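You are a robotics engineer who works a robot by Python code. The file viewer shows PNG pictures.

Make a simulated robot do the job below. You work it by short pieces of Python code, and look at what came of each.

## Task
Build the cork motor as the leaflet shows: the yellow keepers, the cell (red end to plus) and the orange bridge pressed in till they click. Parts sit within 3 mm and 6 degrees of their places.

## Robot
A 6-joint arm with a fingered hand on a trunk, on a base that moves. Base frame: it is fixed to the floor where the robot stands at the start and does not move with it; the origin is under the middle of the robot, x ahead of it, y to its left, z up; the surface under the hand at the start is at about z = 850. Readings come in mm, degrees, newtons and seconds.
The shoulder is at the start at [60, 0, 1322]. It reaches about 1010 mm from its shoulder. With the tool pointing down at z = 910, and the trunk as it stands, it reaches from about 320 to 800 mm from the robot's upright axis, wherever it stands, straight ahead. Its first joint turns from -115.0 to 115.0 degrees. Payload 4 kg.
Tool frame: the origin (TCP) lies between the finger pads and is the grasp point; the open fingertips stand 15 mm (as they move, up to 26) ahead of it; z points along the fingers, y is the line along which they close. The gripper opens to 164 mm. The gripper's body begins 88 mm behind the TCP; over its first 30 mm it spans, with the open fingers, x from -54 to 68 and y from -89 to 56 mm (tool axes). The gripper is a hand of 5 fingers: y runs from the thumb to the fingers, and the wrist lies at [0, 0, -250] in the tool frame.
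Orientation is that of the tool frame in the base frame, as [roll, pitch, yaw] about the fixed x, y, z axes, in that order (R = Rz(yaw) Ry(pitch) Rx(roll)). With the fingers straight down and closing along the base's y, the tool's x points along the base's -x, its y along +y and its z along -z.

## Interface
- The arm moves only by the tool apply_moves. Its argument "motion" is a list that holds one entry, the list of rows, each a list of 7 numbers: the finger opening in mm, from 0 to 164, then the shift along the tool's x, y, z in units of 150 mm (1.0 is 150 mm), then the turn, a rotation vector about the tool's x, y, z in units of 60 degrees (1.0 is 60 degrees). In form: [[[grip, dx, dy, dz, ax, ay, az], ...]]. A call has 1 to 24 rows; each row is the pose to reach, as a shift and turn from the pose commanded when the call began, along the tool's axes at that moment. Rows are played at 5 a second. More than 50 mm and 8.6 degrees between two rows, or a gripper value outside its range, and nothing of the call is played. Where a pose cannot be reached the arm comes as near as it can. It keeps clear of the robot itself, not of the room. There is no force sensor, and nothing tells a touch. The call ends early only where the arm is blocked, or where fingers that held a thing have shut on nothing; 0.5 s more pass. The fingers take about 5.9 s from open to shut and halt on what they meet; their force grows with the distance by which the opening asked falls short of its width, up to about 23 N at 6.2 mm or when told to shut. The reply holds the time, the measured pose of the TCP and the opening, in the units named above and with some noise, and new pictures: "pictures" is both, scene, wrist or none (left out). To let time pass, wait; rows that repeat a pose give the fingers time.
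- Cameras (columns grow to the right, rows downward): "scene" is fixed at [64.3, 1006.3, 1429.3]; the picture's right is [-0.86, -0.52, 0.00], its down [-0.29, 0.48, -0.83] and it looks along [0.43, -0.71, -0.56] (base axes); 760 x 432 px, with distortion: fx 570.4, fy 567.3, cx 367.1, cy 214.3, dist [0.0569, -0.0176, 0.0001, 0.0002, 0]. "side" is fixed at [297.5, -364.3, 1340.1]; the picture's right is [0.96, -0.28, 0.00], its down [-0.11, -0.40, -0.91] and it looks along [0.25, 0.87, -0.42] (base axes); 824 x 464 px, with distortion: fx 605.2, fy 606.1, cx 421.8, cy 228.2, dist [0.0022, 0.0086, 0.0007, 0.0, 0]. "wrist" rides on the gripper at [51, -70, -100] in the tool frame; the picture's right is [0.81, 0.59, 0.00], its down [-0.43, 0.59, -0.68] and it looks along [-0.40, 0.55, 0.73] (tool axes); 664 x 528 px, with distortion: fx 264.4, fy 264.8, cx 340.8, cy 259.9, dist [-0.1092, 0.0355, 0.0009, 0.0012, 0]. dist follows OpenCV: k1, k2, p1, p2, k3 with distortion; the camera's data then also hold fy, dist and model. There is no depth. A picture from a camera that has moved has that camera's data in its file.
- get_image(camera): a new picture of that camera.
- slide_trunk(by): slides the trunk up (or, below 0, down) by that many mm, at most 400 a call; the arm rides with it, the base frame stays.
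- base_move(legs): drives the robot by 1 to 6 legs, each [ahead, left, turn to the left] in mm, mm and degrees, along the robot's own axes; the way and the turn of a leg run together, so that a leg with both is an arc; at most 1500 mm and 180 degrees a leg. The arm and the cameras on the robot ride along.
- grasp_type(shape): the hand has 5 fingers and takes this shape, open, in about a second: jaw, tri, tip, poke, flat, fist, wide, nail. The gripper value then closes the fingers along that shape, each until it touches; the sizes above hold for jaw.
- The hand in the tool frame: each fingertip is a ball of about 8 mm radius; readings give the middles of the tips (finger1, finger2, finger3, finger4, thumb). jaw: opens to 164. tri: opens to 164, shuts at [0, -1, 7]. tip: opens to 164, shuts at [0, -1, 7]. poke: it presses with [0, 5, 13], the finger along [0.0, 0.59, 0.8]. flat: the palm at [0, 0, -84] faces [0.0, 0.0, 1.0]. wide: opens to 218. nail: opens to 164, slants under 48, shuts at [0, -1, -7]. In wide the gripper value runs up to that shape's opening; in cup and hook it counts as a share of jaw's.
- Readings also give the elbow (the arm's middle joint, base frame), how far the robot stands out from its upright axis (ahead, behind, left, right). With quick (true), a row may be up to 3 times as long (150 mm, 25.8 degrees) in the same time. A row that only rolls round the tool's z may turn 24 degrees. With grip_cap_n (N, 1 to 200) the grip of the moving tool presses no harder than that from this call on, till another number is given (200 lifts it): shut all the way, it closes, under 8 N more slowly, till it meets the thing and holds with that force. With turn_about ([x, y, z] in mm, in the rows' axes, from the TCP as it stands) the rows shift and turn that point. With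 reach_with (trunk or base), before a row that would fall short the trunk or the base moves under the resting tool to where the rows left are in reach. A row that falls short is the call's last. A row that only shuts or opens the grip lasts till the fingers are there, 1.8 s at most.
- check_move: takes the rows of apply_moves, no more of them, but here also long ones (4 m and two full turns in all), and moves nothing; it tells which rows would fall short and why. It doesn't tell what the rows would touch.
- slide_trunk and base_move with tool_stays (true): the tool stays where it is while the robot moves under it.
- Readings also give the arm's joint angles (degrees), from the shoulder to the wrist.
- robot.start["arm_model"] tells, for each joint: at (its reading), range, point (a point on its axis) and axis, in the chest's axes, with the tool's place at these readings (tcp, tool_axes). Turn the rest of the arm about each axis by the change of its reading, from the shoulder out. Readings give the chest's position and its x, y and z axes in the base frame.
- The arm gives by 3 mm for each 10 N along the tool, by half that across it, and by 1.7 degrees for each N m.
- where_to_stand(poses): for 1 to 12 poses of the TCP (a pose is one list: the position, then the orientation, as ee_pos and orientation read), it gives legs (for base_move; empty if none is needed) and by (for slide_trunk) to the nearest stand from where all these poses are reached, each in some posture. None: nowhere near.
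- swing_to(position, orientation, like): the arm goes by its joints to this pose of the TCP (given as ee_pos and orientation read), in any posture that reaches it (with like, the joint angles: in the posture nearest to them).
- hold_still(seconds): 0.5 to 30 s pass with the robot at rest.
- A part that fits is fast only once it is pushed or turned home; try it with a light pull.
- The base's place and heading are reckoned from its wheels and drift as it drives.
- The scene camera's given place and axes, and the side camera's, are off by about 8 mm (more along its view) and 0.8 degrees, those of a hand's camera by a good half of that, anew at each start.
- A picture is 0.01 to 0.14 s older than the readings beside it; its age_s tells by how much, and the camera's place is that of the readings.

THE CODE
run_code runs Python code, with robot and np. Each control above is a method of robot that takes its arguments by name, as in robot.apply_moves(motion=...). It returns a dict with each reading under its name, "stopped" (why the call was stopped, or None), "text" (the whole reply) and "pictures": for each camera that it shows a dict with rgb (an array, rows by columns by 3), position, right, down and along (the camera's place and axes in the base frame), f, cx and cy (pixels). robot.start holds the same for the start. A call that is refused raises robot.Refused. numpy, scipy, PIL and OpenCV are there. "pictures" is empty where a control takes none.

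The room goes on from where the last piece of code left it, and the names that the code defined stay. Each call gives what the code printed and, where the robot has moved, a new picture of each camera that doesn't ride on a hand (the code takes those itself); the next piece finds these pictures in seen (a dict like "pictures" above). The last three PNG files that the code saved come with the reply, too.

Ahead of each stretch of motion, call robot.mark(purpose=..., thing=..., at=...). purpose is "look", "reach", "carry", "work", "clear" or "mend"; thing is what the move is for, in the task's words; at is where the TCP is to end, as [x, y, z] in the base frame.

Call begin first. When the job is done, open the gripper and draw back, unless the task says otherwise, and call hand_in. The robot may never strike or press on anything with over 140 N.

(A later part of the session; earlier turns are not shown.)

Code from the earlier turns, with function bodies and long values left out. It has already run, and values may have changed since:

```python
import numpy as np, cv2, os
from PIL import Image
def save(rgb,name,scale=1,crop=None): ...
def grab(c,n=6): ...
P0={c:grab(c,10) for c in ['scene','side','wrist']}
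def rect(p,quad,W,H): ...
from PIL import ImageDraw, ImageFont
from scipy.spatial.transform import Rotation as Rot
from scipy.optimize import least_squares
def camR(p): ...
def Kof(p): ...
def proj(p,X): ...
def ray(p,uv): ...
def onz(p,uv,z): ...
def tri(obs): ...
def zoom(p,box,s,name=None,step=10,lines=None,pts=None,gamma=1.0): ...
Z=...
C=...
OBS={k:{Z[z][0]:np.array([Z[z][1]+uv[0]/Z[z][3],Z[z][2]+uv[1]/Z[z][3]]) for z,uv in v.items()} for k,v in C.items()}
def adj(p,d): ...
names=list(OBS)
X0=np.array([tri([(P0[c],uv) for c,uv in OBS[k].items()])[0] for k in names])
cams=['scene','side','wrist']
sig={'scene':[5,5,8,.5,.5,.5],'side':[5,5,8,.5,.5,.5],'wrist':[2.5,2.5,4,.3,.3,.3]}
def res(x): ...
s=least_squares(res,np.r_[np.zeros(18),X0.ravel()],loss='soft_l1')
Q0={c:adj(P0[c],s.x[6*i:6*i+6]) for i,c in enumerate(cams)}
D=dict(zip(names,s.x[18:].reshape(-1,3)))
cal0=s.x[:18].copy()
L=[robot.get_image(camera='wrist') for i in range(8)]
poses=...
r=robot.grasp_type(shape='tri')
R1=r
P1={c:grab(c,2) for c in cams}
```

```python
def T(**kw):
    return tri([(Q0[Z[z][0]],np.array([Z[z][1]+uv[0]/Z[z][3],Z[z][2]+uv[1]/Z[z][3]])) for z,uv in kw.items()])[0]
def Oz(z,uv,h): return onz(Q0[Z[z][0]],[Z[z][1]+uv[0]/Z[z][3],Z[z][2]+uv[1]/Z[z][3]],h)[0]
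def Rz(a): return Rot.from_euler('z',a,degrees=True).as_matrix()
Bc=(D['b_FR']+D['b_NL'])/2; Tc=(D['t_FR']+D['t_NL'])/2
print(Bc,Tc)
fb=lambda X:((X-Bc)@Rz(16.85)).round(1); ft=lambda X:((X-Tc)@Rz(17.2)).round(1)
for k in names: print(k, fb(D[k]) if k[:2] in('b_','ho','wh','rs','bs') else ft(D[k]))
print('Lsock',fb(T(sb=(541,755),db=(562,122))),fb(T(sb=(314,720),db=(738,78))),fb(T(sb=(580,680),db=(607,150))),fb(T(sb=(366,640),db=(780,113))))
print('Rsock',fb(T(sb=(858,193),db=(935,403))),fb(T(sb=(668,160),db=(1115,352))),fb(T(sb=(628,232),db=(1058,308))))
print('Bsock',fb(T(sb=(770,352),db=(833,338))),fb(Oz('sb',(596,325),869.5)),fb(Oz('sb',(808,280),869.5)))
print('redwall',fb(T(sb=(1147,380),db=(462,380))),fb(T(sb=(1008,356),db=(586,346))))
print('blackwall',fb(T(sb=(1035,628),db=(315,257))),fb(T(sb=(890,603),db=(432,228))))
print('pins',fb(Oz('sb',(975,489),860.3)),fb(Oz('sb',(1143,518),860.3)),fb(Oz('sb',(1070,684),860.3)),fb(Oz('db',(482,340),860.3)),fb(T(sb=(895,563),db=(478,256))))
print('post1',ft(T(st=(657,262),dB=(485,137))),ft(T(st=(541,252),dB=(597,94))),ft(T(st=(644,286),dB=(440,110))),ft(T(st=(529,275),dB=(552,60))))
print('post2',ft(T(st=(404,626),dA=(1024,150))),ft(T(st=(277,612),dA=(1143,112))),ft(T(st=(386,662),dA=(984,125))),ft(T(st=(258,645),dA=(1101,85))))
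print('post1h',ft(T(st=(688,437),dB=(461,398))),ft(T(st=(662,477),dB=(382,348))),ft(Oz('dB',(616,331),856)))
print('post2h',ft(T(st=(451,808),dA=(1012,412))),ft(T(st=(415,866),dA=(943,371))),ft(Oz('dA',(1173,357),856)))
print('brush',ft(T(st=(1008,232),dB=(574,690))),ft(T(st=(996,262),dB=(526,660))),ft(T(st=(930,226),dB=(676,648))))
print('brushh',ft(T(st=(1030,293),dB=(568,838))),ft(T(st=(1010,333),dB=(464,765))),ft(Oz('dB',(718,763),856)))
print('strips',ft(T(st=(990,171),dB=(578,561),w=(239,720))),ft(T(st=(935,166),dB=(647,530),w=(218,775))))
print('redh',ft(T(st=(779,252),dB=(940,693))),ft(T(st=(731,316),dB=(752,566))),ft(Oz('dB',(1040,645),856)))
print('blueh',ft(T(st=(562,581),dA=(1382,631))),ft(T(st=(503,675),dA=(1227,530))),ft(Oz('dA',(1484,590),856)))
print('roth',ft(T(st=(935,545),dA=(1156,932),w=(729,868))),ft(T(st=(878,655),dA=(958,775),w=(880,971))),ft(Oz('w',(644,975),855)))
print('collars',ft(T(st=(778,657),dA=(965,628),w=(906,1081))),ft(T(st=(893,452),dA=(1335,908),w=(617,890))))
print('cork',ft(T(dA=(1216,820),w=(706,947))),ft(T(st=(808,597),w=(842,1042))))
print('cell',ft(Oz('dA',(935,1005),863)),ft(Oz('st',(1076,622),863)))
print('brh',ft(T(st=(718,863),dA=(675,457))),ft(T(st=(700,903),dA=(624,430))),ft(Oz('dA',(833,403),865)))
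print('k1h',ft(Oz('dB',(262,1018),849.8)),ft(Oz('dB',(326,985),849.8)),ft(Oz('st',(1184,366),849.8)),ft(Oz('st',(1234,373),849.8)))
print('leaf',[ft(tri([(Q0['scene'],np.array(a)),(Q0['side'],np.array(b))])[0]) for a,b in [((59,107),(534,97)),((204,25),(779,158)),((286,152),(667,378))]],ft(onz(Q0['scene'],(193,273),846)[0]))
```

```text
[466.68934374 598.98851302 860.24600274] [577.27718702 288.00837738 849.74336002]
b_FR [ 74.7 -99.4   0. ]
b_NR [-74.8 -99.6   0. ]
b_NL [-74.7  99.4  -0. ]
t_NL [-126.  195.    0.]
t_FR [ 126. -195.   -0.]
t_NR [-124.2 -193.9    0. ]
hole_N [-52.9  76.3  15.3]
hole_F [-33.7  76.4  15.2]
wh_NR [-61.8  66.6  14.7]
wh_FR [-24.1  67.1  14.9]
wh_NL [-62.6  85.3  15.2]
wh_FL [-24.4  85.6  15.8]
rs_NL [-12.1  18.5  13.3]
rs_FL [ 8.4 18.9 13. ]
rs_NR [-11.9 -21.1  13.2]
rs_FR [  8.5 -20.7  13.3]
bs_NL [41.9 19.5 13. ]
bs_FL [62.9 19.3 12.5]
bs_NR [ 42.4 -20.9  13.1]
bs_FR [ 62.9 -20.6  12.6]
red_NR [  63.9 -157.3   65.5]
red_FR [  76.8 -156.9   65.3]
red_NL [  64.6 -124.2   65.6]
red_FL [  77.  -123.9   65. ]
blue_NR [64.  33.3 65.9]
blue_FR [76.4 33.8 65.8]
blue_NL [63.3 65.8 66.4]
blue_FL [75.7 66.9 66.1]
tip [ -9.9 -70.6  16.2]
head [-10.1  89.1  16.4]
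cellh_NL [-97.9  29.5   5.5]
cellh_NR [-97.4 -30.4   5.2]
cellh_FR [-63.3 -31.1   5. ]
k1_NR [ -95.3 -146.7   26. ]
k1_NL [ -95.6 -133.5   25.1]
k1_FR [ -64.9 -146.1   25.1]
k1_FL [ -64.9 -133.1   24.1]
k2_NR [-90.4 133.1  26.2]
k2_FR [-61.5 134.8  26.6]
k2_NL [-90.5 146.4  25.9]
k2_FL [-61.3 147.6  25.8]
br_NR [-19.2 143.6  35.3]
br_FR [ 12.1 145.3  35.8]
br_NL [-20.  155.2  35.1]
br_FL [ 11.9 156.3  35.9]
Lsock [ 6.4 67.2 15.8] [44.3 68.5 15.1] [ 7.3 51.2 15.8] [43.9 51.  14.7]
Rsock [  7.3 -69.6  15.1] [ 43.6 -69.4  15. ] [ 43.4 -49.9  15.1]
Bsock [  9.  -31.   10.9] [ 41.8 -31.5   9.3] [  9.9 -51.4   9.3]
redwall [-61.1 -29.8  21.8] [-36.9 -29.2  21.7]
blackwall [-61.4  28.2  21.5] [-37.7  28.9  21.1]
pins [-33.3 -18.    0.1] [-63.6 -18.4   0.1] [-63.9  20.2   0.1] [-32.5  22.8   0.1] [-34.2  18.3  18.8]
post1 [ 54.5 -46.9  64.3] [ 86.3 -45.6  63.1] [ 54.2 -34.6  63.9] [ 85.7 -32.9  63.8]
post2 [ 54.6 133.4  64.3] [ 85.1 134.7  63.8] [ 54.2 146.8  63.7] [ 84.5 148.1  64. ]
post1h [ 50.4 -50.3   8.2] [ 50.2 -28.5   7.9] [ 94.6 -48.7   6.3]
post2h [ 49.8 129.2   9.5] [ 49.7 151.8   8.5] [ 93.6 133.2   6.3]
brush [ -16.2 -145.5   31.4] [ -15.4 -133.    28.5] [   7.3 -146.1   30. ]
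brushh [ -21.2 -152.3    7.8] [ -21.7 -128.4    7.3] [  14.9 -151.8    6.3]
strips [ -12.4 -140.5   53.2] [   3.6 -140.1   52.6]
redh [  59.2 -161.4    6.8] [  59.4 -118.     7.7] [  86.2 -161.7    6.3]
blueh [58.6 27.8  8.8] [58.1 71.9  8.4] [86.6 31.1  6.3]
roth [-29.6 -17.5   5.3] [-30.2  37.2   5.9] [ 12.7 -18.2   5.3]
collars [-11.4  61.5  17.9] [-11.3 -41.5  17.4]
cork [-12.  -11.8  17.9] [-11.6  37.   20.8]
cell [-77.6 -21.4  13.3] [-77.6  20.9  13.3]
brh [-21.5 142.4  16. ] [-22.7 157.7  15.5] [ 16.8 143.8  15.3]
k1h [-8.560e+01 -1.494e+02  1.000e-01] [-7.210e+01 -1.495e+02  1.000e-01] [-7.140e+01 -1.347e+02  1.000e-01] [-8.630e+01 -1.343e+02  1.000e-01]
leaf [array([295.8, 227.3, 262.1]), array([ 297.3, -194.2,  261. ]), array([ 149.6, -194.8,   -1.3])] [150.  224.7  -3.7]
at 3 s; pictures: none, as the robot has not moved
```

```python
src=r'''
import numpy as np, cv2
from scipy.ndimage import map_coordinates
import scipy.sparse as sp
def eul(a): return Rot.from_euler('xyz',a,degrees=True).as_matrix()
def rv(a): return cv2.Rodrigues(np.radians(np.array(a,float)))[0]
PAR={}; PRI={}
def par(n,v,s):
    PAR[n]=np.array(v,float); PRI[n]=(np.array(v,float),np.broadcast_to(np.array(s,float),(len(v),)).copy())
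# a body = pose parameter (x,y,z,rx,ry,yaw) ; shapes = list of (kind, dependency names, fn(PAR)->(centre,half,t))
SH={}
def B(n,kind='box'):   # parameter n = [u,v,a,b,h,t], standing on z=0
    return (kind,[n],lambda P,n=n:([P[n][0],P[n][1],P[n][4]/2],[P[n][2]/2,P[n][3]/2,P[n][4]/2],P[n][5] if len(P[n])>5 else 0))
def B2(n,m,kind='box'):   # position n=[u,v], size m=[a,b,h,t]
    return (kind,[n,m],lambda P,n=n,m=m:([P[n][0],P[n][1],P[m][2]/2],[P[m][0]/2,P[m][1]/2,P[m][2]/2],P[m][3] if len(P[m])>3 else 0))
def bodypose(P,n):
    q=P[n]; return rv([q[3],q[4],0])@rv([0,0,q[5]]),q[:3]
def toolpose(P,k):
    S=SHOT[k]; d=P['n%d'%k]; R=rv(d[3:])@S['R']; c=S['c']+d[:3]
    return R,c
def campose(P,k,c):
    if c=='wrist':
        R,t=toolpose(P,k); d=P['c_wrist']
        Rc=rv(d[3:]).T@WR; pc=WP+WR.T@d[:3]
        return Rc@R.T,t+R@pc
    d=P['c_'+c]; R=CR[c]
    return rv(d[3:]).T@R,P0[c]['position']+R.T@d[:3]
def camdeps(k,c): return ['c_wrist','n%d'%k] if c=='wrist' else ['c_'+c]
def cam(k,c):
    q=dict(SHOT[k]['pics'][c]); R,t=campose(PAR,k,c); q['position']=t; q['right'],q['down'],q['along']=R; return q
def projR(p,R,t,X):
    Y=(X-t)@R.T; x=Y[:,0]/Y[:,2]; y=Y[:,1]/Y[:,2]; k1,k2,p1,p2,k3=p['dist']; r2=x*x+y*y; d=1+k1*r2+k2*r2*r2
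    return np.stack([(x*d+2*p1*x*y+p2*(r2+2*x*x))*p['f']+p['cx'],(y*d+p1*(r2+2*y*y)+2*p2*x*y)*p['fy']+p['cy']],1)
def prims(state):
    out=[]
    for obj,(shape,pose) in state.items():
        R,t=bodypose(PAR,pose)
        for i,(kind,deps,fn) in enumerate(SH[shape]):
            c,h,w=fn(PAR); out.append(dict(obj=obj,shape=shape,i=i,pose=pose,kind=kind,R=R,c=t+R@np.array(c,float),h=np.array(h,float),w=w))
    return out
def segs(pr,eye):
    L=[]; sq=[(-1,-1),(1,-1),(1,1),(-1,1)]; z=np.zeros(3)
    if pr['kind'] in('box','frame'):
        for inner in ([0,1] if pr['kind']=='frame' else [0]):
            for i in range(4):
                a=sq[i];b=sq[(i+1)%4]
                for A,Bq in (((*a,1),(*b,1)),((*a,-1),(*b,-1)),((*a,-1),(*a,1))):
                    L.append((np.r_[A,-inner*A[0],-inner*A[1],0],np.r_[Bq,-inner*Bq[0],-inner*Bq[1],0]))
    elif pr['kind']=='cyl':
        e=pr['R'].T@(eye-pr['c']); a0=np.arctan2(e[2],e[0]); da=np.arccos(min(1,pr['h'][0]/np.hypot(e[0],e[2])))
        for a in(a0+da,a0-da): L.append((np.r_[np.cos(a),-1,np.sin(a),z],np.r_[np.cos(a),1,np.sin(a),z]))
        n=32 if pr['h'][0]>8 else 12
        for s in(-1,1):
            for i in range(n):
                a=2*np.pi*i/n;b=2*np.pi*(i+1)/n;g=1/np.cos(np.pi/n)
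                L.append((np.r_[g*np.cos(a),s,g*np.sin(a),z],np.r_[g*np.cos(b),s,g*np.sin(b),z]))
    elif pr['kind']=='disc':
        n=12
        for i in range(n):
            a=2*np.pi*i/n;b=2*np.pi*(i+1)/n;g=1/np.cos(np.pi/n)
            L.append((np.r_[g*np.cos(a),g*np.sin(a),1,z],np.r_[g*np.cos(b),g*np.sin(b),1,z]))
    return L
def fingerchains(tips):
    out=[]
    for i,t in enumerate(np.array(tips,float)):
        ang=np.radians([-18,54,126,198,-90][i]); e=np.array([np.cos(ang),np.sin(ang),0]); r=t@e
        b=e*44+[0,0,-86]
        if r>100: out.append([b,b+(t-b)*.55,b+(t-b)*.85,t]); continue
        j=t-[0,0,15]; d=j-b; n=np.array([d[2]*e[0],d[2]*e[1],-(d@e)]); n/=np.linalg.norm(n)
        out.append([b,b+d*.63+n*5,j,t])
    return out
def handcaps(k):
    R,c=toolpose(PAR,k); L=[]
    for ch in fingerchains(SHOT[k]['tips']):
        L+=[(ch[0],ch[1],12.5),(ch[1],ch[1]+1e-3,15),(ch[1],ch[2],11.5),(ch[2],ch[2]+1e-3,12),(ch[2],ch[3],9.5)]
    return [(c+R@a,c+R@b,r) for a,b,r in L],[(c+R@np.array(a),c+R@np.array(b),r) for a,b,r in [((0,0,-115),(0,0,-120),62),((0,0,-120),(0,0,-330),48),((51,-70,-100),(55,-75,-115),24)]]
def visible(X,eye,PR,caps):
    Dv=X-eye; Ln=np.linalg.norm(Dv,axis=1); d=Dv/Ln[:,None]; ok=np.ones(len(X),bool)
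    for pr in PR:
        if pr['kind']=='disc': continue
        o=pr['R'].T@(eye-pr['c']); dl=d@pr['R']; dl=np.where(np.abs(dl)<1e-9,1e-9,dl); h=pr['h']; w=pr['w']
        if pr['kind']=='cyl':
            a=dl[:,0]**2+dl[:,2]**2; b=o[0]*dl[:,0]+o[2]*dl[:,2]; cc=o[0]**2+o[2]**2-(h[0]-.05)**2; di=b*b-a*cc; s=np.sqrt(np.maximum(di,0))
            t1=(-h[1]+.05-o[1])/dl[:,1];t2=(h[1]-.05-o[1])/dl[:,1]
            tn=np.maximum((-b-s)/a,np.minimum(t1,t2)); tf=np.minimum((-b+s)/a,np.maximum(t1,t2))
            ok&=~((di>0)&(tn<tf)&(tn<Ln-.2)&(tf>0)); continue
        bx=[(np.zeros(3),h)] if pr['kind']=='box' else [(np.array([s*(h[0]-w/2),0,0]),np.array([w/2,h[1],h[2]])) for s in(-1,1)]+[(np.array([0,s*(h[1]-w/2),0]),np.array([h[0],w/2,h[2]])) for s in(-1,1)]
        for c,hh in bx:
            hh=hh-.05; t1=(c-hh-o)/dl;t2=(c+hh-o)/dl; tn=np.minimum(t1,t2).max(1); tf=np.maximum(t1,t2).min(1)
            ok&=~((tn<tf)&(tn<Ln-.2)&(tf>0))
    for a,b,r in caps:
        for s in np.linspace(0,1,max(2,int(np.linalg.norm(b-a)/(r*.4)))):
            q=a+(b-a)*s-eye; t=np.clip(d@q,0,Ln); ok&=np.linalg.norm(q-d*t[:,None],axis=1)>r
    return ok
def samples(k,c,only=None,step=2.0):
    S=SHOT[k]; p=S['pics'][c]; R,eye=campose(PAR,k,c); PR=prims(S['state']); H,W=p['rgb'].shape[:2]
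    XS=[];TS=[];CO=[];ID=[]
    for j,pr in enumerate(PR):
        if only and pr['obj'] not in only: continue
        f=lambda co:pr['c']+(co[:,:3]*pr['h']+co[:,3:]*pr['w'])@pr['R'].T
        for A,Bq in segs(pr,eye):
            E=f(np.array([A,Bq])); ln=np.linalg.norm(E[1]-E[0])
            if ln<1e-6: continue
            m=E.mean(0)-eye; lp=np.linalg.norm(np.cross(E[1]-E[0],m))/(m@m)*p['f']
            n=max(1,int(lp/(step if ln<100 else 3*step))); t=(np.arange(n)+.5)/n
            if pr['kind'] in('box','frame'): t=t[(t*lp>1.2)&((1-t)*lp>1.2)]
            if not len(t): continue
            co=A+(Bq-A)*t[:,None]; XS.append(f(co)); TS.append(np.tile((E[1]-E[0])/ln,(len(t),1))); CO.append(co); ID+=[j]*len(t)
    X=np.vstack(XS);Tg=np.vstack(TS);CO=np.vstack(CO);ID=np.array(ID)
    Y=(X-eye)@R.T; ok=(Y[:,2]>20)&(np.hypot(Y[:,0],Y[:,1])<1.55*Y[:,2])
    X,Tg,CO,ID=X[ok],Tg[ok],CO[ok],ID[ok]
    uv=projR(p,R,eye,X); ok=(uv[:,0]>6)&(uv[:,0]<W-6)&(uv[:,1]>6)&(uv[:,1]<(385 if c=='wrist' else H-6))
    X,Tg,CO,ID,uv=X[ok],Tg[ok],CO[ok],ID[ok],uv[ok]
    fc,bc=handcaps(k); ok=visible(X,eye,PR,fc+([] if c=='wrist' else bc))
    X,Tg,CO,ID,uv=X[ok],Tg[ok],CO[ok],ID[ok],uv[ok]
    tg=projR(p,R,eye,X+Tg*.1)-uv; tg/=np.linalg.norm(tg,axis=1,keepdims=True)+1e-12
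    return PR,X,CO,ID,uv,tg
def match(k,c,w=3,only=None,thr=5):
    PR,X,CO,ID,uv,tg=samples(k,c,only); p=SHOT[k]['pics'][c]
    if not len(X): return []
    if 'ycc' not in p: p['ycc']=cv2.cvtColor(np.asarray(p['rgb'],np.float32),cv2.COLOR_RGB2YCrCb)
    nr=np.c_[-tg[:,1],tg[:,0]]; s=np.arange(-w-1,w+1.01,.25)
    prof=0
    for a in(-.8,0,.8):
        q=uv[:,None]+nr[:,None]*s[None,:,None]+tg[:,None]*a
        prof=prof+cv2.remap(p['ycc'],q[...,0].astype(np.float32),q[...,1].astype(np.float32),cv2.INTER_CUBIC)/3
    g=np.linalg.norm(prof[:,4:]-prof[:,:-4],axis=2); s=s[2:-2]
    pk=np.zeros_like(g,bool); pk[:,1:-1]=(g[:,1:-1]>=g[:,2:])&(g[:,1:-1]>g[:,:-2])
    sc=np.where(pk,np.sqrt(g)*np.exp(-.5*(s/(w*.7))**2),0); i=np.clip(sc.argmax(1),1,len(s)-2); r=np.arange(len(i))
    g0,g1,g2=g[r,i-1],g[r,i],g[r,i+1]; off=s[i]+.25*np.clip(.5*(g0-g2)/(g0-2*g1+g2-1e-9),-1,1)
    ok=(sc.max(1)>0)&(g1>thr); wt=np.clip(g1/25,0,1)
    from scipy.spatial import cKDTree
    tr=cKDTree(uv); pairs=tr.query_pairs(max(2.6,w+1),output_type='ndarray')
    if len(pairs):
        pairs=np.r_[pairs,pairs[:,::-1]]; a,b=pairs.T; dn=((uv[b]-uv[a])*nr[a]).sum(1); pl=(np.abs((tg[a]*tg[b]).sum(1))>.9)&(np.abs(dn)>.35)&(np.abs(((uv[b]-uv[a])*tg[a]).sum(1))<1.5)
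        wt[np.unique(a[pl&(np.abs(dn)<2.0)])]*=.35
        ok[a[pl&(np.abs(off[a]-dn)<np.abs(off[a]))]]=False
    tgt=uv+nr*off[:,None]; G=[]
    for j in np.unique(ID[ok]):
        m=ok&(ID==j); pr=PR[j]
        G.append(dict(k=k,c=c,obj=pr['obj'],shape=pr['shape'],i=pr['i'],pose=pr['pose'],co=CO[m],tgt=tgt[m],nr=nr[m],wt=wt[m]))
    return G
def gres(g,P,cp=None,bp=None):
    Rb,tb=bp or bodypose(P,g['pose']); c,h,w=SH[g['shape']][g['i']][2](P); R,eye=cp or campose(P,g['k'],g['c'])
    X=tb+(np.array(c)+g['co'][:,:3]*np.array(h)+g['co'][:,3:]*w)@Rb.T
    return ((projR(P0[g['c']],R,eye,X)-g['tgt'])*g['nr']).sum(1)
def solve(G,free,it=2,sig=.6,cs=.5):
    off={};n=0
    for f in free: off[f]=n; n+=len(PAR[f])
    for _ in range(it):
        Hh=np.zeros((n,n)); b=np.zeros(n); CC={}; BC={}
        def pert(f,i,fn):
            PAR[f][i]+=1e-3; v=fn(); v=tuple(np.array(x) for x in v) if isinstance(v,tuple) else v; PAR[f][i]-=1e-3; return v
        for g in G:
            key=(g['k'],g['c'])
            if key not in CC: CC[key]=(campose(PAR,*key),[(off[f]+i,pert(f,i,lambda:campose(PAR,*key))) for f in camdeps(*key) if f in off for i in range(len(PAR[f]))])
            f=g['pose']
            if f not in BC: BC[f]=(tuple(np.array(x) for x in bodypose(PAR,f)),[(off[f]+i,pert(f,i,lambda:bodypose(PAR,f))) for i in range(6)] if f in off else [])
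            cp,cl=CC[key]; bp,bl=BC[f]; r=gres(g,PAR,cp,bp); idx=[];J=[]
            for ix,q in cl: idx.append(ix);J.append(gres(g,PAR,q,bp))
            for ix,q in bl: idx.append(ix);J.append(gres(g,PAR,cp,q))
            for f in SH[g['shape']][g['i']][1]:
                if f in off:
                    for i in range(len(PAR[f])): idx.append(off[f]+i);J.append(pert(f,i,lambda:gres(g,PAR,cp,bp)))
            if not idx: continue
            J=(np.array(J)-r)/1e-3; W=g['wt']**2/sig**2/(1+(r/cs)**2)
            Hh[np.ix_(idx,idx)]+=(J*W)@J.T; b[idx]+=(J*W)@r
        for f in free:
            ix=off[f]+np.arange(len(PAR[f])); Hh[ix,ix]+=1/PRI[f][1]**2; b[ix]+=(PAR[f]-PRI[f][0])/PRI[f][1]**2
        dx=-np.linalg.solve(Hh,b)
        for f in free: PAR[f]+=dx[off[f]:off[f]+len(PAR[f])]
    sd=np.sqrt(np.diag(np.linalg.inv(Hh)))
    return {f:sd[off[f]:off[f]+len(PAR[f])] for f in free}
def fit(views,free,ws=(3,2,1.5),only=None,show=True):
    for w in ws:
        G=[g for k,c in views for g in match(k,c,w,only)]
        sd=solve(G,free,cs=w/3)
    if show:
        for k,c in views:
            r=[gres(g,PAR) for g in G if g['k']==k and g['c']==c]
            if r: r=np.concatenate(r); print((k,c,len(r),round(float(np.median(np.abs(r))),2)),end=' ')
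        print()
    return sd
def over(k,c,box,s,name,gamma=.8,only=None):
    im=zoom(SHOT[k]['pics'][c],box,s,gamma=gamma,step=20 if s<6 else 10); d=ImageDraw.Draw(im)
    uv=samples(k,c,only,step=1.0)[4]
    for q in (uv-box[:2])*s: d.rectangle([q[0]-.5,q[1]-.5,q[0]+.5,q[1]+.5],fill=(0,255,255))
    if name: im.save(name)
    return im
'''
open('lib.py','w').write(src); exec(src)
np.set_printoptions(suppress=True,precision=2,linewidth=160)
CR={c:camR(P0[c]) for c in ['scene','side']}
Rs=eul(robot.start['orientation']); 
WR=camR(P0['wrist'])@Rs; WP=Rs.T@(P0['wrist']['position']-np.array(robot.start['ee_pos']))
print(WR*100,WP)
Rs1=eul(R1['orientation']); print(camR(P1['wrist'])@Rs1*100,Rs1.T@(P1['wrist']['position']-np.array(R1['ee_pos'])))
```

```text
[[ 80.87  58.83  -0.16]
 [-43.4   59.47 -67.68]
 [-39.72  54.8   73.62]] [  50.8   -69.35 -100.16]
[[ 80.91  58.77  -0.24]
 [-43.37  59.42 -67.73]
 [-39.66  54.91  73.57]] [ 50.52 -69.76 -99.76]
at 3 s; pictures: none, as the robot has not moved
```

```python
WP=np.array([50.7,-69.8,-100.0])
a=np.radians(36); tl=np.radians(42.7)
rt=np.array([np.cos(a),np.sin(a),0]); al=np.array([-np.sin(a)*np.sin(tl),np.cos(a)*np.sin(tl),np.cos(tl)]); WR=np.array([rt,np.cross(al,rt),al]); print(WR*100)
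SHOT=[]
par('c_scene',np.zeros(6),[5,5,8,.6,.6,.6]);par('c_side',np.zeros(6),[5,5,8,.6,.6,.6]);par('c_wrist',np.zeros(6),[2.5,2.5,4,.4,.4,.4])
for i,c in enumerate(cams): PAR['c_'+c][:]=cal0[6*i:6*i+6]
par('board',[*Bc,0,0,16.85],[20,20,20,.03,.03,3]); par('tray',[*Tc,0,0,17.2],[20,20,20,.03,.03,3])
par('bsz',[150,200,11],2); par('tsz',[250,390,4],3)
par('sL',[25,60],3);par('sR',[25,-60],3);par('spost',[37.5,19.5,15,3],[2,2,2,.5])
par('sB',[25,-41],3);par('sbr',[31.5,21.5,10,3],[2,2,2,.5])
par('sred',[-2,-1],3);par('sblue',[52,-1],3);par('smag',[20,40,13,3],[2,2,2,.5])
par('white',[-43.3,76.3,37.5,18.5,15],2);par('holes',[-43.3,76.3,9.6,2],1)
par('cwall',[-49,-.5,28,24,3,21.5],[2,2,2,2,.5,2]); par('cpin',[-49,0,15,18.5,2.5,4,18],[2,2,2,2,1,1,2]); par('cfloor',[16,3],[3,2])
SH['board']=[('box',['bsz'],lambda P:([0,0,-P['bsz'][2]/2],P['bsz']/2,0)),B2('sL','spost','frame'),B2('sR','spost','frame'),B2('sB','sbr','frame'),B2('sred','smag','frame'),B2('sblue','smag','frame'),B('white')]
for s_ in(-1,1):
    SH['board'].append(('disc',['holes','white'],lambda P,s=s_:([P['holes'][0]+s*P['holes'][2],P['holes'][1],P['white'][4]],[P['holes'][3],P['holes'][3],0.01],0)))
    SH['board'].append(('box',['cwall'],lambda P,s=s_:([P['cwall'][0],P['cwall'][1]+s*P['cwall'][2],P['cwall'][5]/2],P['cwall'][3:]/2,0)))
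    for t_ in(-1,1): SH['board'].append(('box',['cpin'],lambda P,s=s_,t=t_:([P['cpin'][0]+s*P['cpin'][2],P['cpin'][1]+t*P['cpin'][3],P['cpin'][6]/2],P['cpin'][4:]/2,0)))
SH['board'].append(('box',['cwall','cfloor'],lambda P:([P['cwall'][0],P['cwall'][1],P['cfloor'][1]/2],[P['cfloor'][0]/2,P['cwall'][2]-P['cwall'][4]/2,P['cfloor'][1]/2],0)))
for n,v in dict(hp1=[70,-40],hp2=[69.5,140.5],hred=[70.5,-140.5],hblue=[70,50],hbr=[-4.5,-140],hrot=[-11,10],hcell=[-80.5,-.5],hbg=[-4,150],hk1=[-80,-140],hk2=[-76,140.5]).items(): par(n,v,3)
par('zp',[40,22,7.5,3.5],[2,2,2,1]);par('zm',[22,43,7.5,3.5],[2,2,2,1]);par('zb',[33,24,7.5,3.5],[2,2,2,1]);par('zr',[38,55,5.5,3.5],[2,2,2,1]);par('zc',[34.5,60,5.2,3.5],[2,2,2,1]);par('zg',[36,15,15.5],2);par('zk',[14,17,14],3)
SH['tray']=[('box',['tsz'],lambda P:([0,0,-P['tsz'][2]/2],P['tsz']/2,0))]+[B2(a,b,'frame') for a,b in [('hp1','zp'),('hp2','zp'),('hred','zm'),('hblue','zm'),('hbr','zb'),('hrot','zr'),('hcell','zc')]]+[B2('hbg','zg'),B2('hk1','zk'),B2('hk2','zk')]
par('mag',[12.5,32.5,65.5],2); SH['mag']=[('box',['mag'],lambda P:([0,0,P['mag'][2]/2],P['mag']/2,0))]
par('post',[30.5,12.5,64],2); par('slot',[5,48],[1.5,4])
SH['post']=[('box',['post'],lambda P:([0,0,P['post'][2]/2],P['post']/2,0)),('box',['post','slot'],lambda P:([0,0,(P['post'][2]+P['slot'][1])/2],[P['slot'][0]/2,P['post'][1]/2,(P['post'][2]-P['slot'][1])/2],0))]
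par('bru',[23.5,13.5,30],2); par('strip',[7.5,1,8,53],[2,.3,2,2])
SH['brush']=[('box',['bru'],lambda P:([0,0,P['bru'][2]/2],P['bru']/2,0))]+[('box',['bru','strip'],lambda P,s=s_:([s*P['strip'][0],0,(P['bru'][2]+P['strip'][3])/2],[P['strip'][1]/2,P['strip'][2]/2,(P['strip'][3]-P['bru'][2])/2],0)) for s_ in(-1,1)]
par('kee',[30,13,10],2); SH['keeper']=[('box',['kee'],lambda P:([0,0,-P['kee'][2]/2],P['kee']/2,0))]   # origin on top
par('bri',[32,11,20],2); SH['bridge']=[('box',['bri'],lambda P:([0,0,-P['bri'][2]/2],P['bri']/2,0))]
par('cel',[12.5,50],2); SH['cell']=[('cyl',['cel'],lambda P:([0,0,0],[P['cel'][0],P['cel'][1]/2,P['cel'][0]],0))]
par('cork',[15,44],2)
def CY(n): return ('cyl',[n],lambda P,n=n:([0,P[n][2],0],[P[n][0],P[n][1]/2,P[n][0]],0))
par('axle',[2,156,1],[.5,2,2]);par('comm',[6,18,-40],2);par('col1',[4.5,3,51.5],[1,1,2]);par('col2',[4.5,3,-51.5],[1,1,2]);par('nhead',[4,1.5,79.5],[1,.5,2])
SH['rotor']=[('cyl',['cork'],lambda P:([0,0,0],[P['cork'][0],P['cork'][1]/2,P['cork'][0]],0))]+[CY(n) for n in['axle','comm','col1','col2','nhead']]
STATE={'board':('board','board'),'tray':('tray','tray')}
for n,sh,l in [('p1','post',[70,-40,0]),('p2','post',[69.5,140.5,0]),('red','mag',[70.5,-140.5,0]),('blue','mag',[70,50,0]),('brush','brush',[-4.4,-140,0]),('rotor','rotor',[-11,10,16.5]),('cell','cell',[-80,-.3,13]),('bridge','bridge',[-3.8,150,35.5]),('k1','keeper',[-80.2,-139.8,25.3]),('k2','keeper',[-76,140.5,26])]:
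    par(n+'_0',[*(Tc+Rz(17.2)@l),0,0,17.2],[20,20,20,.3,.3,3]); STATE[n]=(sh,n+'_0')
def addshot(r,pics,sig=(.25,.25,.25,.05,.05,.05)):
    k=len(SHOT); R=eul(r['orientation']); c=np.array(r['ee_pos'],float)
    if 'wrist' in pics:
        R2=camR(pics['wrist']).T@WR; R=Rot.from_matrix([R,R2]).mean().as_matrix(); c2=pics['wrist']['position']-R2@WP; c=(c+c2)/2
    SHOT.append(dict(R=R,c=c,pics=pics,tips=r['fingertips'],state=dict(STATE),r={a:b for a,b in r.items() if a!='pictures'})); par('n%d'%k,np.zeros(6),sig); return k
addshot(robot.start,P0,(3,3,.5,.07,.07,.3)); addshot(R1,P1)
GEO=[n for n in PAR if not(n.startswith('c_') or n[0]=='n' and n[1].isdigit() or n.endswith('_0') or n in('board','tray'))]
POSES=['board','tray']+[n for n in PAR if n.endswith('_0')]
CAMS=['c_'+c for c in cams]
fit([(1,'wrist')],['n1','c_wrist'],ws=(6,4,3))
over(1,'wrist',(90,0,480,260),4,'a.png')
fit([(0,'wrist')],['n0'],ws=(6,4,3))
V=[(0,'scene'),(1,'side'),(0,'wrist'),(1,'wrist')]
import time; t0=time.time()
sd=fit(V,CAMS+POSES+['n0','n1'],ws=(3,2))
sd=fit(V,CAMS+POSES+GEO+['n0','n1'],ws=(2,2,1.5,1.5)); print(time.time()-t0)
for n in sd: print(n,PAR[n],sd[n])
over(0,'scene',(170,125,420,415),5,'b.png'); over(1,'side',(285,215,665,463),4.5,'c.png',1)
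```

```text
[[ 80.9   58.78   0.  ]
 [-43.2   59.46 -67.82]
 [-39.86  54.86  73.49]]
(1, 'wrist', 791, 0.37) 
(0, 'wrist', 865, 0.35) 
(0, 'scene', 1314, 0.27) (1, 'side', 1450, 0.29) (0, 'wrist', 942, 0.29) (1, 'wrist', 896, 0.35) 
(0, 'scene', 1345, 0.15) (1, 'side', 1454, 0.16) (0, 'wrist', 979, 0.18) (1, 'wrist', 899, 0.19) 
9.188347339630127
c_scene [-5.07  0.82  2.62 -0.02  0.77 -0.27] [3.27 2.56 3.2  0.06 0.16 0.13]
c_side [6.96 0.1  4.28 0.12 0.53 0.62] [3.12 2.29 3.42 0.06 0.18 0.1 ]
c_wrist [ 2.83 -0.79 -3.48  0.21  0.23 -0.18] [2.02 2.   2.6  0.1  0.15 0.16]
board [467.51 594.66 861.81   0.01   0.    16.77] [2.27 2.4  2.48 0.03 0.03 0.21]
tray [577.69 282.77 851.1   -0.01  -0.    17.19] [2.19 2.39 2.49 0.03 0.03 0.19]
p1_0 [657.75 265.78 849.59   0.04  -0.1   17.73] [2.24 2.5  2.99 0.22 0.24 0.58]
p2_0 [603.72 438.07 849.47   0.09   0.02  18.16] [2.2  2.42 2.99 0.26 0.25 0.73]
red_0 [687.37 169.4  849.12   0.02  -0.03  17.21] [2.35 2.6  3.11 0.27 0.26 0.86]
blue_0 [630.77 351.89 849.15  -0.    -0.03  16.83] [2.21 2.44 3.11 0.26 0.25 0.66]
brush_0 [615.51 147.45 850.5   -0.     0.02  15.77] [2.3  2.52 2.89 0.29 0.28 1.06]
rotor_0 [565.75 289.73 865.92  -0.05  -0.01  17.26] [2.16 2.38 2.47 0.19 0.29 0.24]
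cell_0 [503.25 260.81 863.61   0.     0.    17.65] [2.15 2.34 2.48 0.26 0.3  0.37]
bridge_0 [530.98 426.24 884.63  -0.05  -0.02  17.07] [2.15 2.34 2.46 0.3  0.29 1.04]
k1_0 [543.08 125.08 875.71  -0.05  -0.04  17.8 ] [2.28 2.47 2.48 0.3  0.3  1.1 ]
k2_0 [464.63 395.3  875.85  -0.04  -0.02  17.68] [2.13 2.3  2.46 0.3  0.3  1.28]
bsz [149.31 200.89  13.04] [0.51 0.67 0.31]
tsz [250.14 391.08   0.27] [0.78 1.18 0.18]
sL [25.88 60.07] [0.29 0.3 ]
sR [ 25.88 -60.08] [0.27 0.31]
spost [36.45 18.26 13.24  2.67] [0.36 0.32 0.31 0.28]
sB [ 25.97 -39.44] [0.3  0.33]
sbr [30.57 20.78  9.34  2.77] [0.54 0.63 0.48 0.31]
sred [-1.19 -0.04] [0.2  0.26]
sblue [53.01 -0.28] [0.25 0.28]
smag [20.56 40.1  10.98  2.62] [0.25 0.36 0.34 0.22]
white [-42.34  76.3   37.93  18.25  13.99] [0.33 0.38 0.51 0.36 0.37]
holes [-42.61  76.28   9.55   2.02] [0.32 0.42 0.23 0.17]
cwall [-48.24   0.    27.5   23.83   3.37  20.42] [0.23 0.23 0.26 0.54 0.31 0.4 ]
cpin [-48.41   0.03  14.84  19.02   2.82   4.22  17.18] [0.25 0.65 0.16 0.66 0.32 0.85 1.69]
cfloor [15.82  3.35] [0.31 0.61]
hp1 [ 71.24 -40.35] [0.35 0.28]
hp2 [ 71.06 140.37] [0.36 0.46]
hred [  69.7  -140.42] [0.39 0.51]
hblue [69.52 50.37] [0.35 0.35]
hbr [  -3.95 -140.47] [0.32 0.47]
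hrot [-9.9  10.33] [0.19 0.3 ]
hcell [-79.14   0.01] [0.31 0.3 ]
hbg [ -2.48 150.8 ] [0.31 0.49]
hk1 [ -79.06 -140.82] [0.51 0.56]
hk2 [-74.68 140.27] [0.47 0.57]
zp [40.71 22.12  7.4   4.33] [0.43 0.31 0.26 0.31]
zm [21.27 44.65  7.32  4.03] [0.49 0.44 0.25 0.24]
zb [34.83 25.02  7.67  4.06] [0.52 0.42 0.34 0.31]
zr [37.81 55.28  4.33  3.87] [0.3  0.58 0.4  0.27]
zc [35.26 60.66  4.44  4.07] [0.31 0.58 0.28 0.23]
zg [37.53 16.44 17.  ] [0.54 0.39 0.39]
zk [13.9  18.33 12.95] [0.6  0.64 0.77]
mag [13.1  32.8  65.49] [0.24 0.29 1.98]
post [29.55 11.71 63.83] [0.25 0.17 1.78]
slot [ 5.52 48.68] [0.42 1.88]
bru [22.66 12.68 30.21] [0.66 0.55 1.54]
strip [ 7.81  0.96  7.85 52.8 ] [0.26 0.28 0.42 1.55]
kee [29.25 13.18 10.53] [0.36 0.3  0.37]
bri [30.79 12.4  20.  ] [0.41 0.32 2.  ]
cel [13.03 48.88] [0.1  0.31]
cork [15.16 42.6 ] [0.1  0.31]
axle [  1.67 155.89   1.22] [0.15 1.81 1.03]
comm [  5.79  17.42 -39.38] [0.21 0.72 0.4 ]
col1 [ 4.68  2.99 51.5 ] [0.22 0.44 0.32]
col2 [  4.6    3.19 -51.47] [0.29 0.71 0.48]
nhead [ 4.38  1.4  78.89] [0.25 0.47 0.66]
n0 [ 1.34 -1.44 -0.18 -0.   -0.    0.01] [0.87 0.82 0.35 0.06 0.06 0.07]
n1 [-0.04  0.01  0.05 -0.    0.    0.  ] [0.25 0.25 0.23 0.05 0.05 0.05]
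at 3 s; pictures: a.png, b.png, c.png
```

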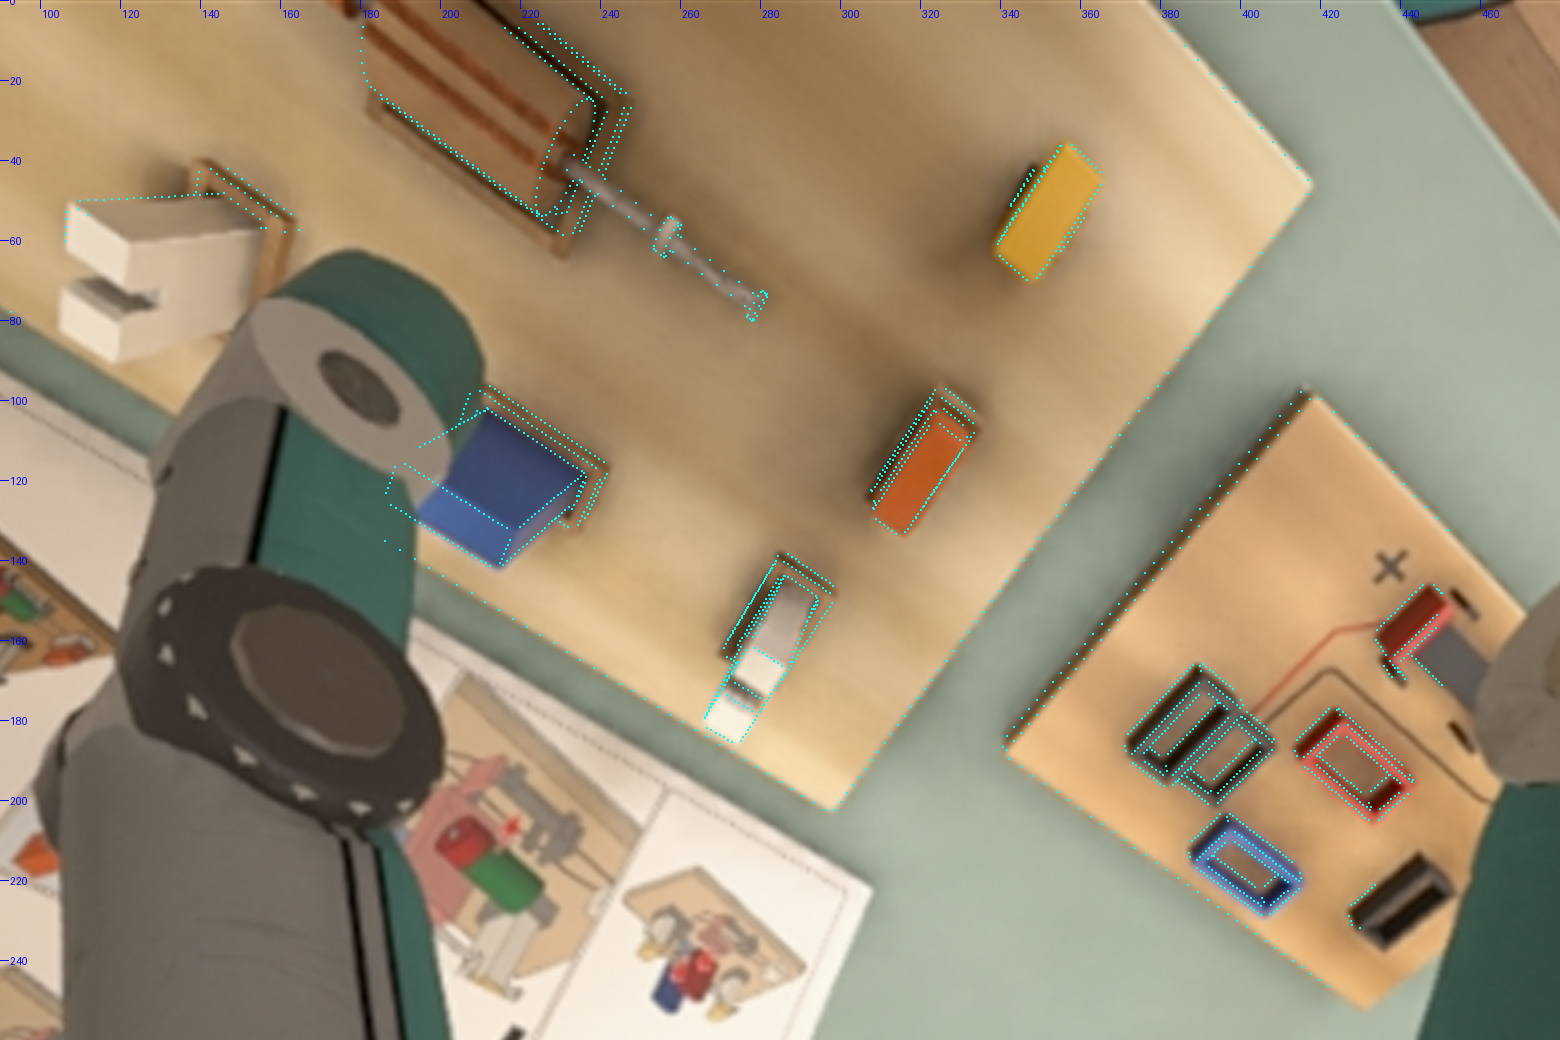

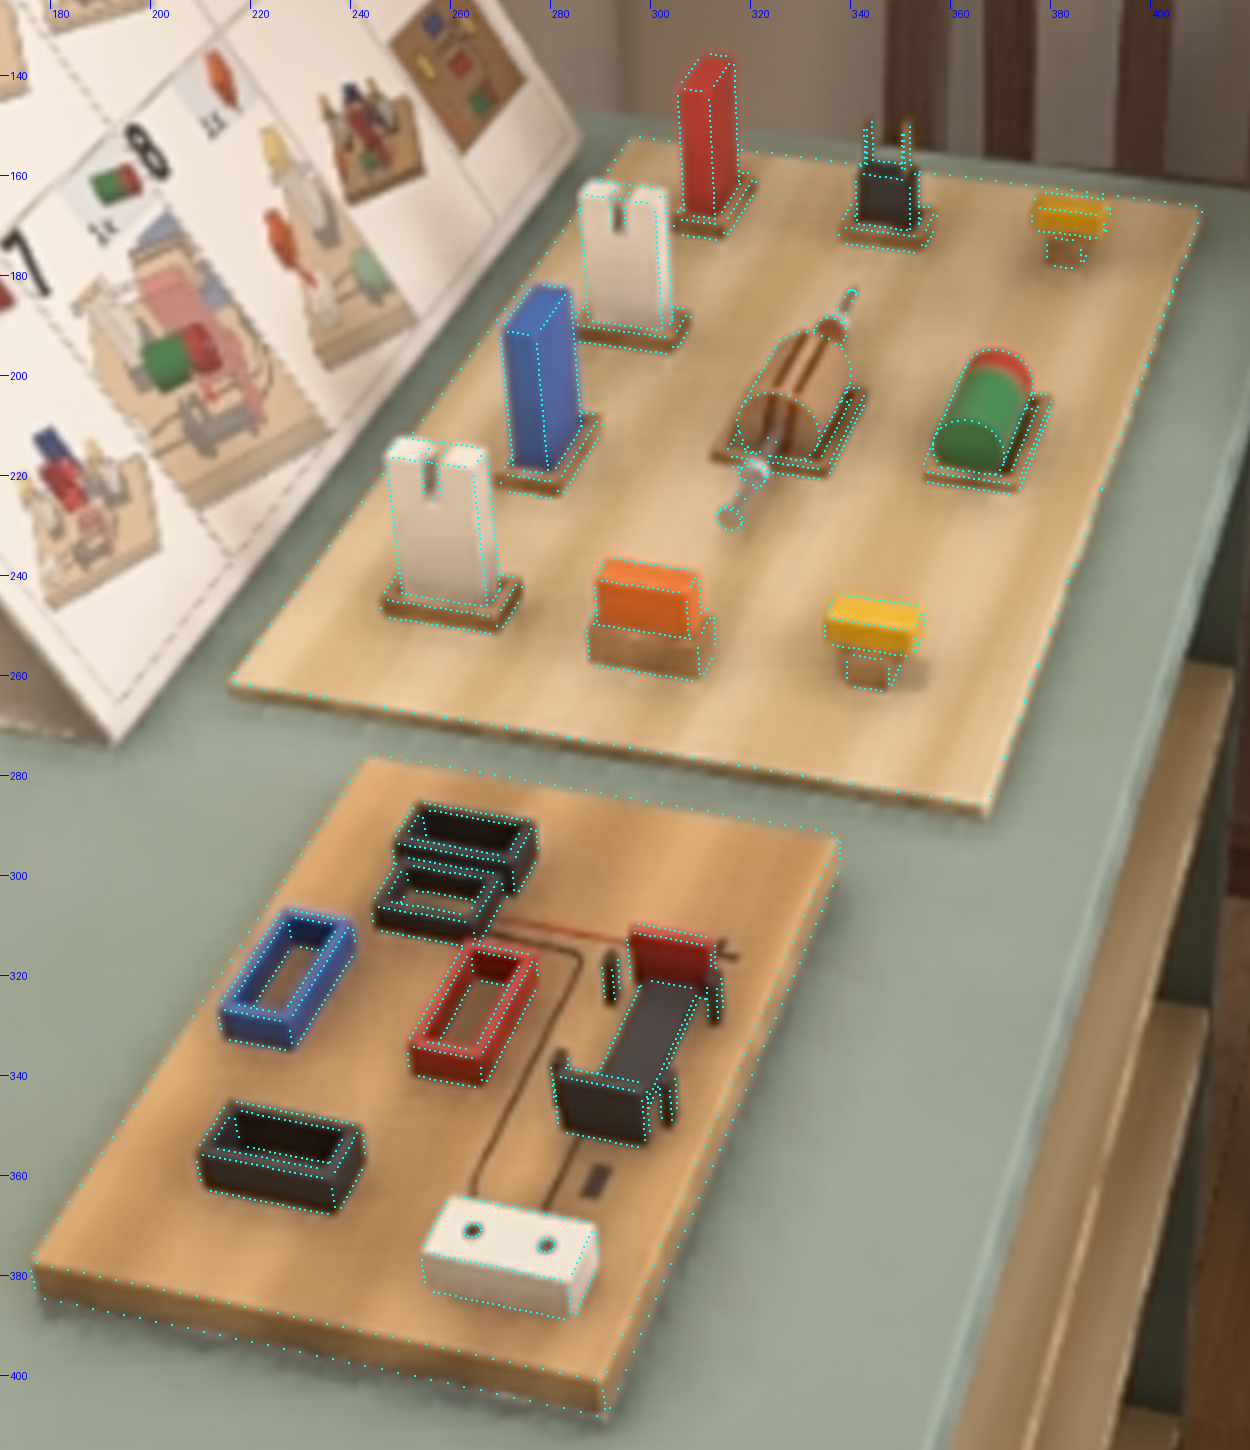

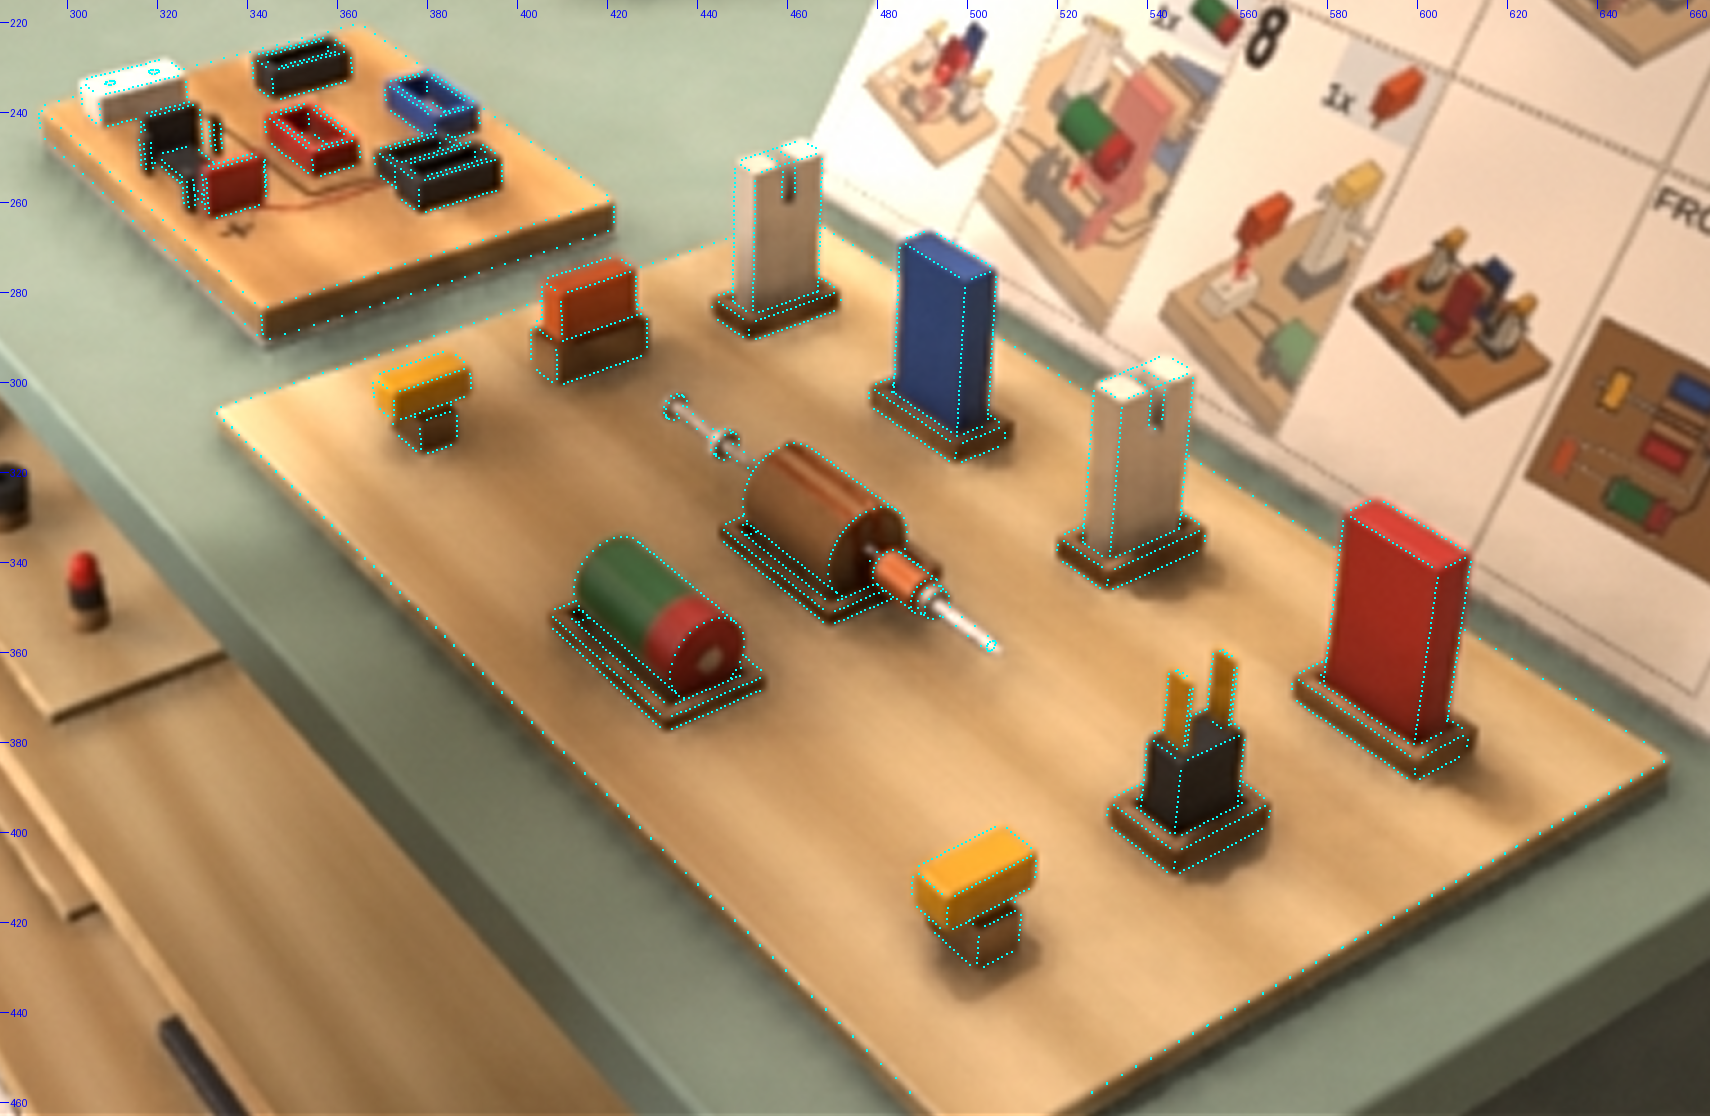

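```python
def hcat(ims,name):
    W=sum(i.width for i in ims);H=max(i.height for i in ims);o=Image.new('RGB',(W,H));x=0
    for i in ims:o.paste(i,(x,0));x+=i.width
    if name:o.save(name)
    return o
hcat([zoom(P0['wrist'],(140,55,220,135),7),zoom(P0['wrist'],(435,55,515,135),7),zoom(P1['wrist'],(140,55,220,135),7)],'a.png')
zoom(P1['scene'],(205,0,390,170),7,'b.png',gamma=.8)
zoom(P1['side'],(315,0,505,175),7,'c.png',gamma=.7)
```

```text
at 3 s; pictures: a.png, b.png, c.png
```

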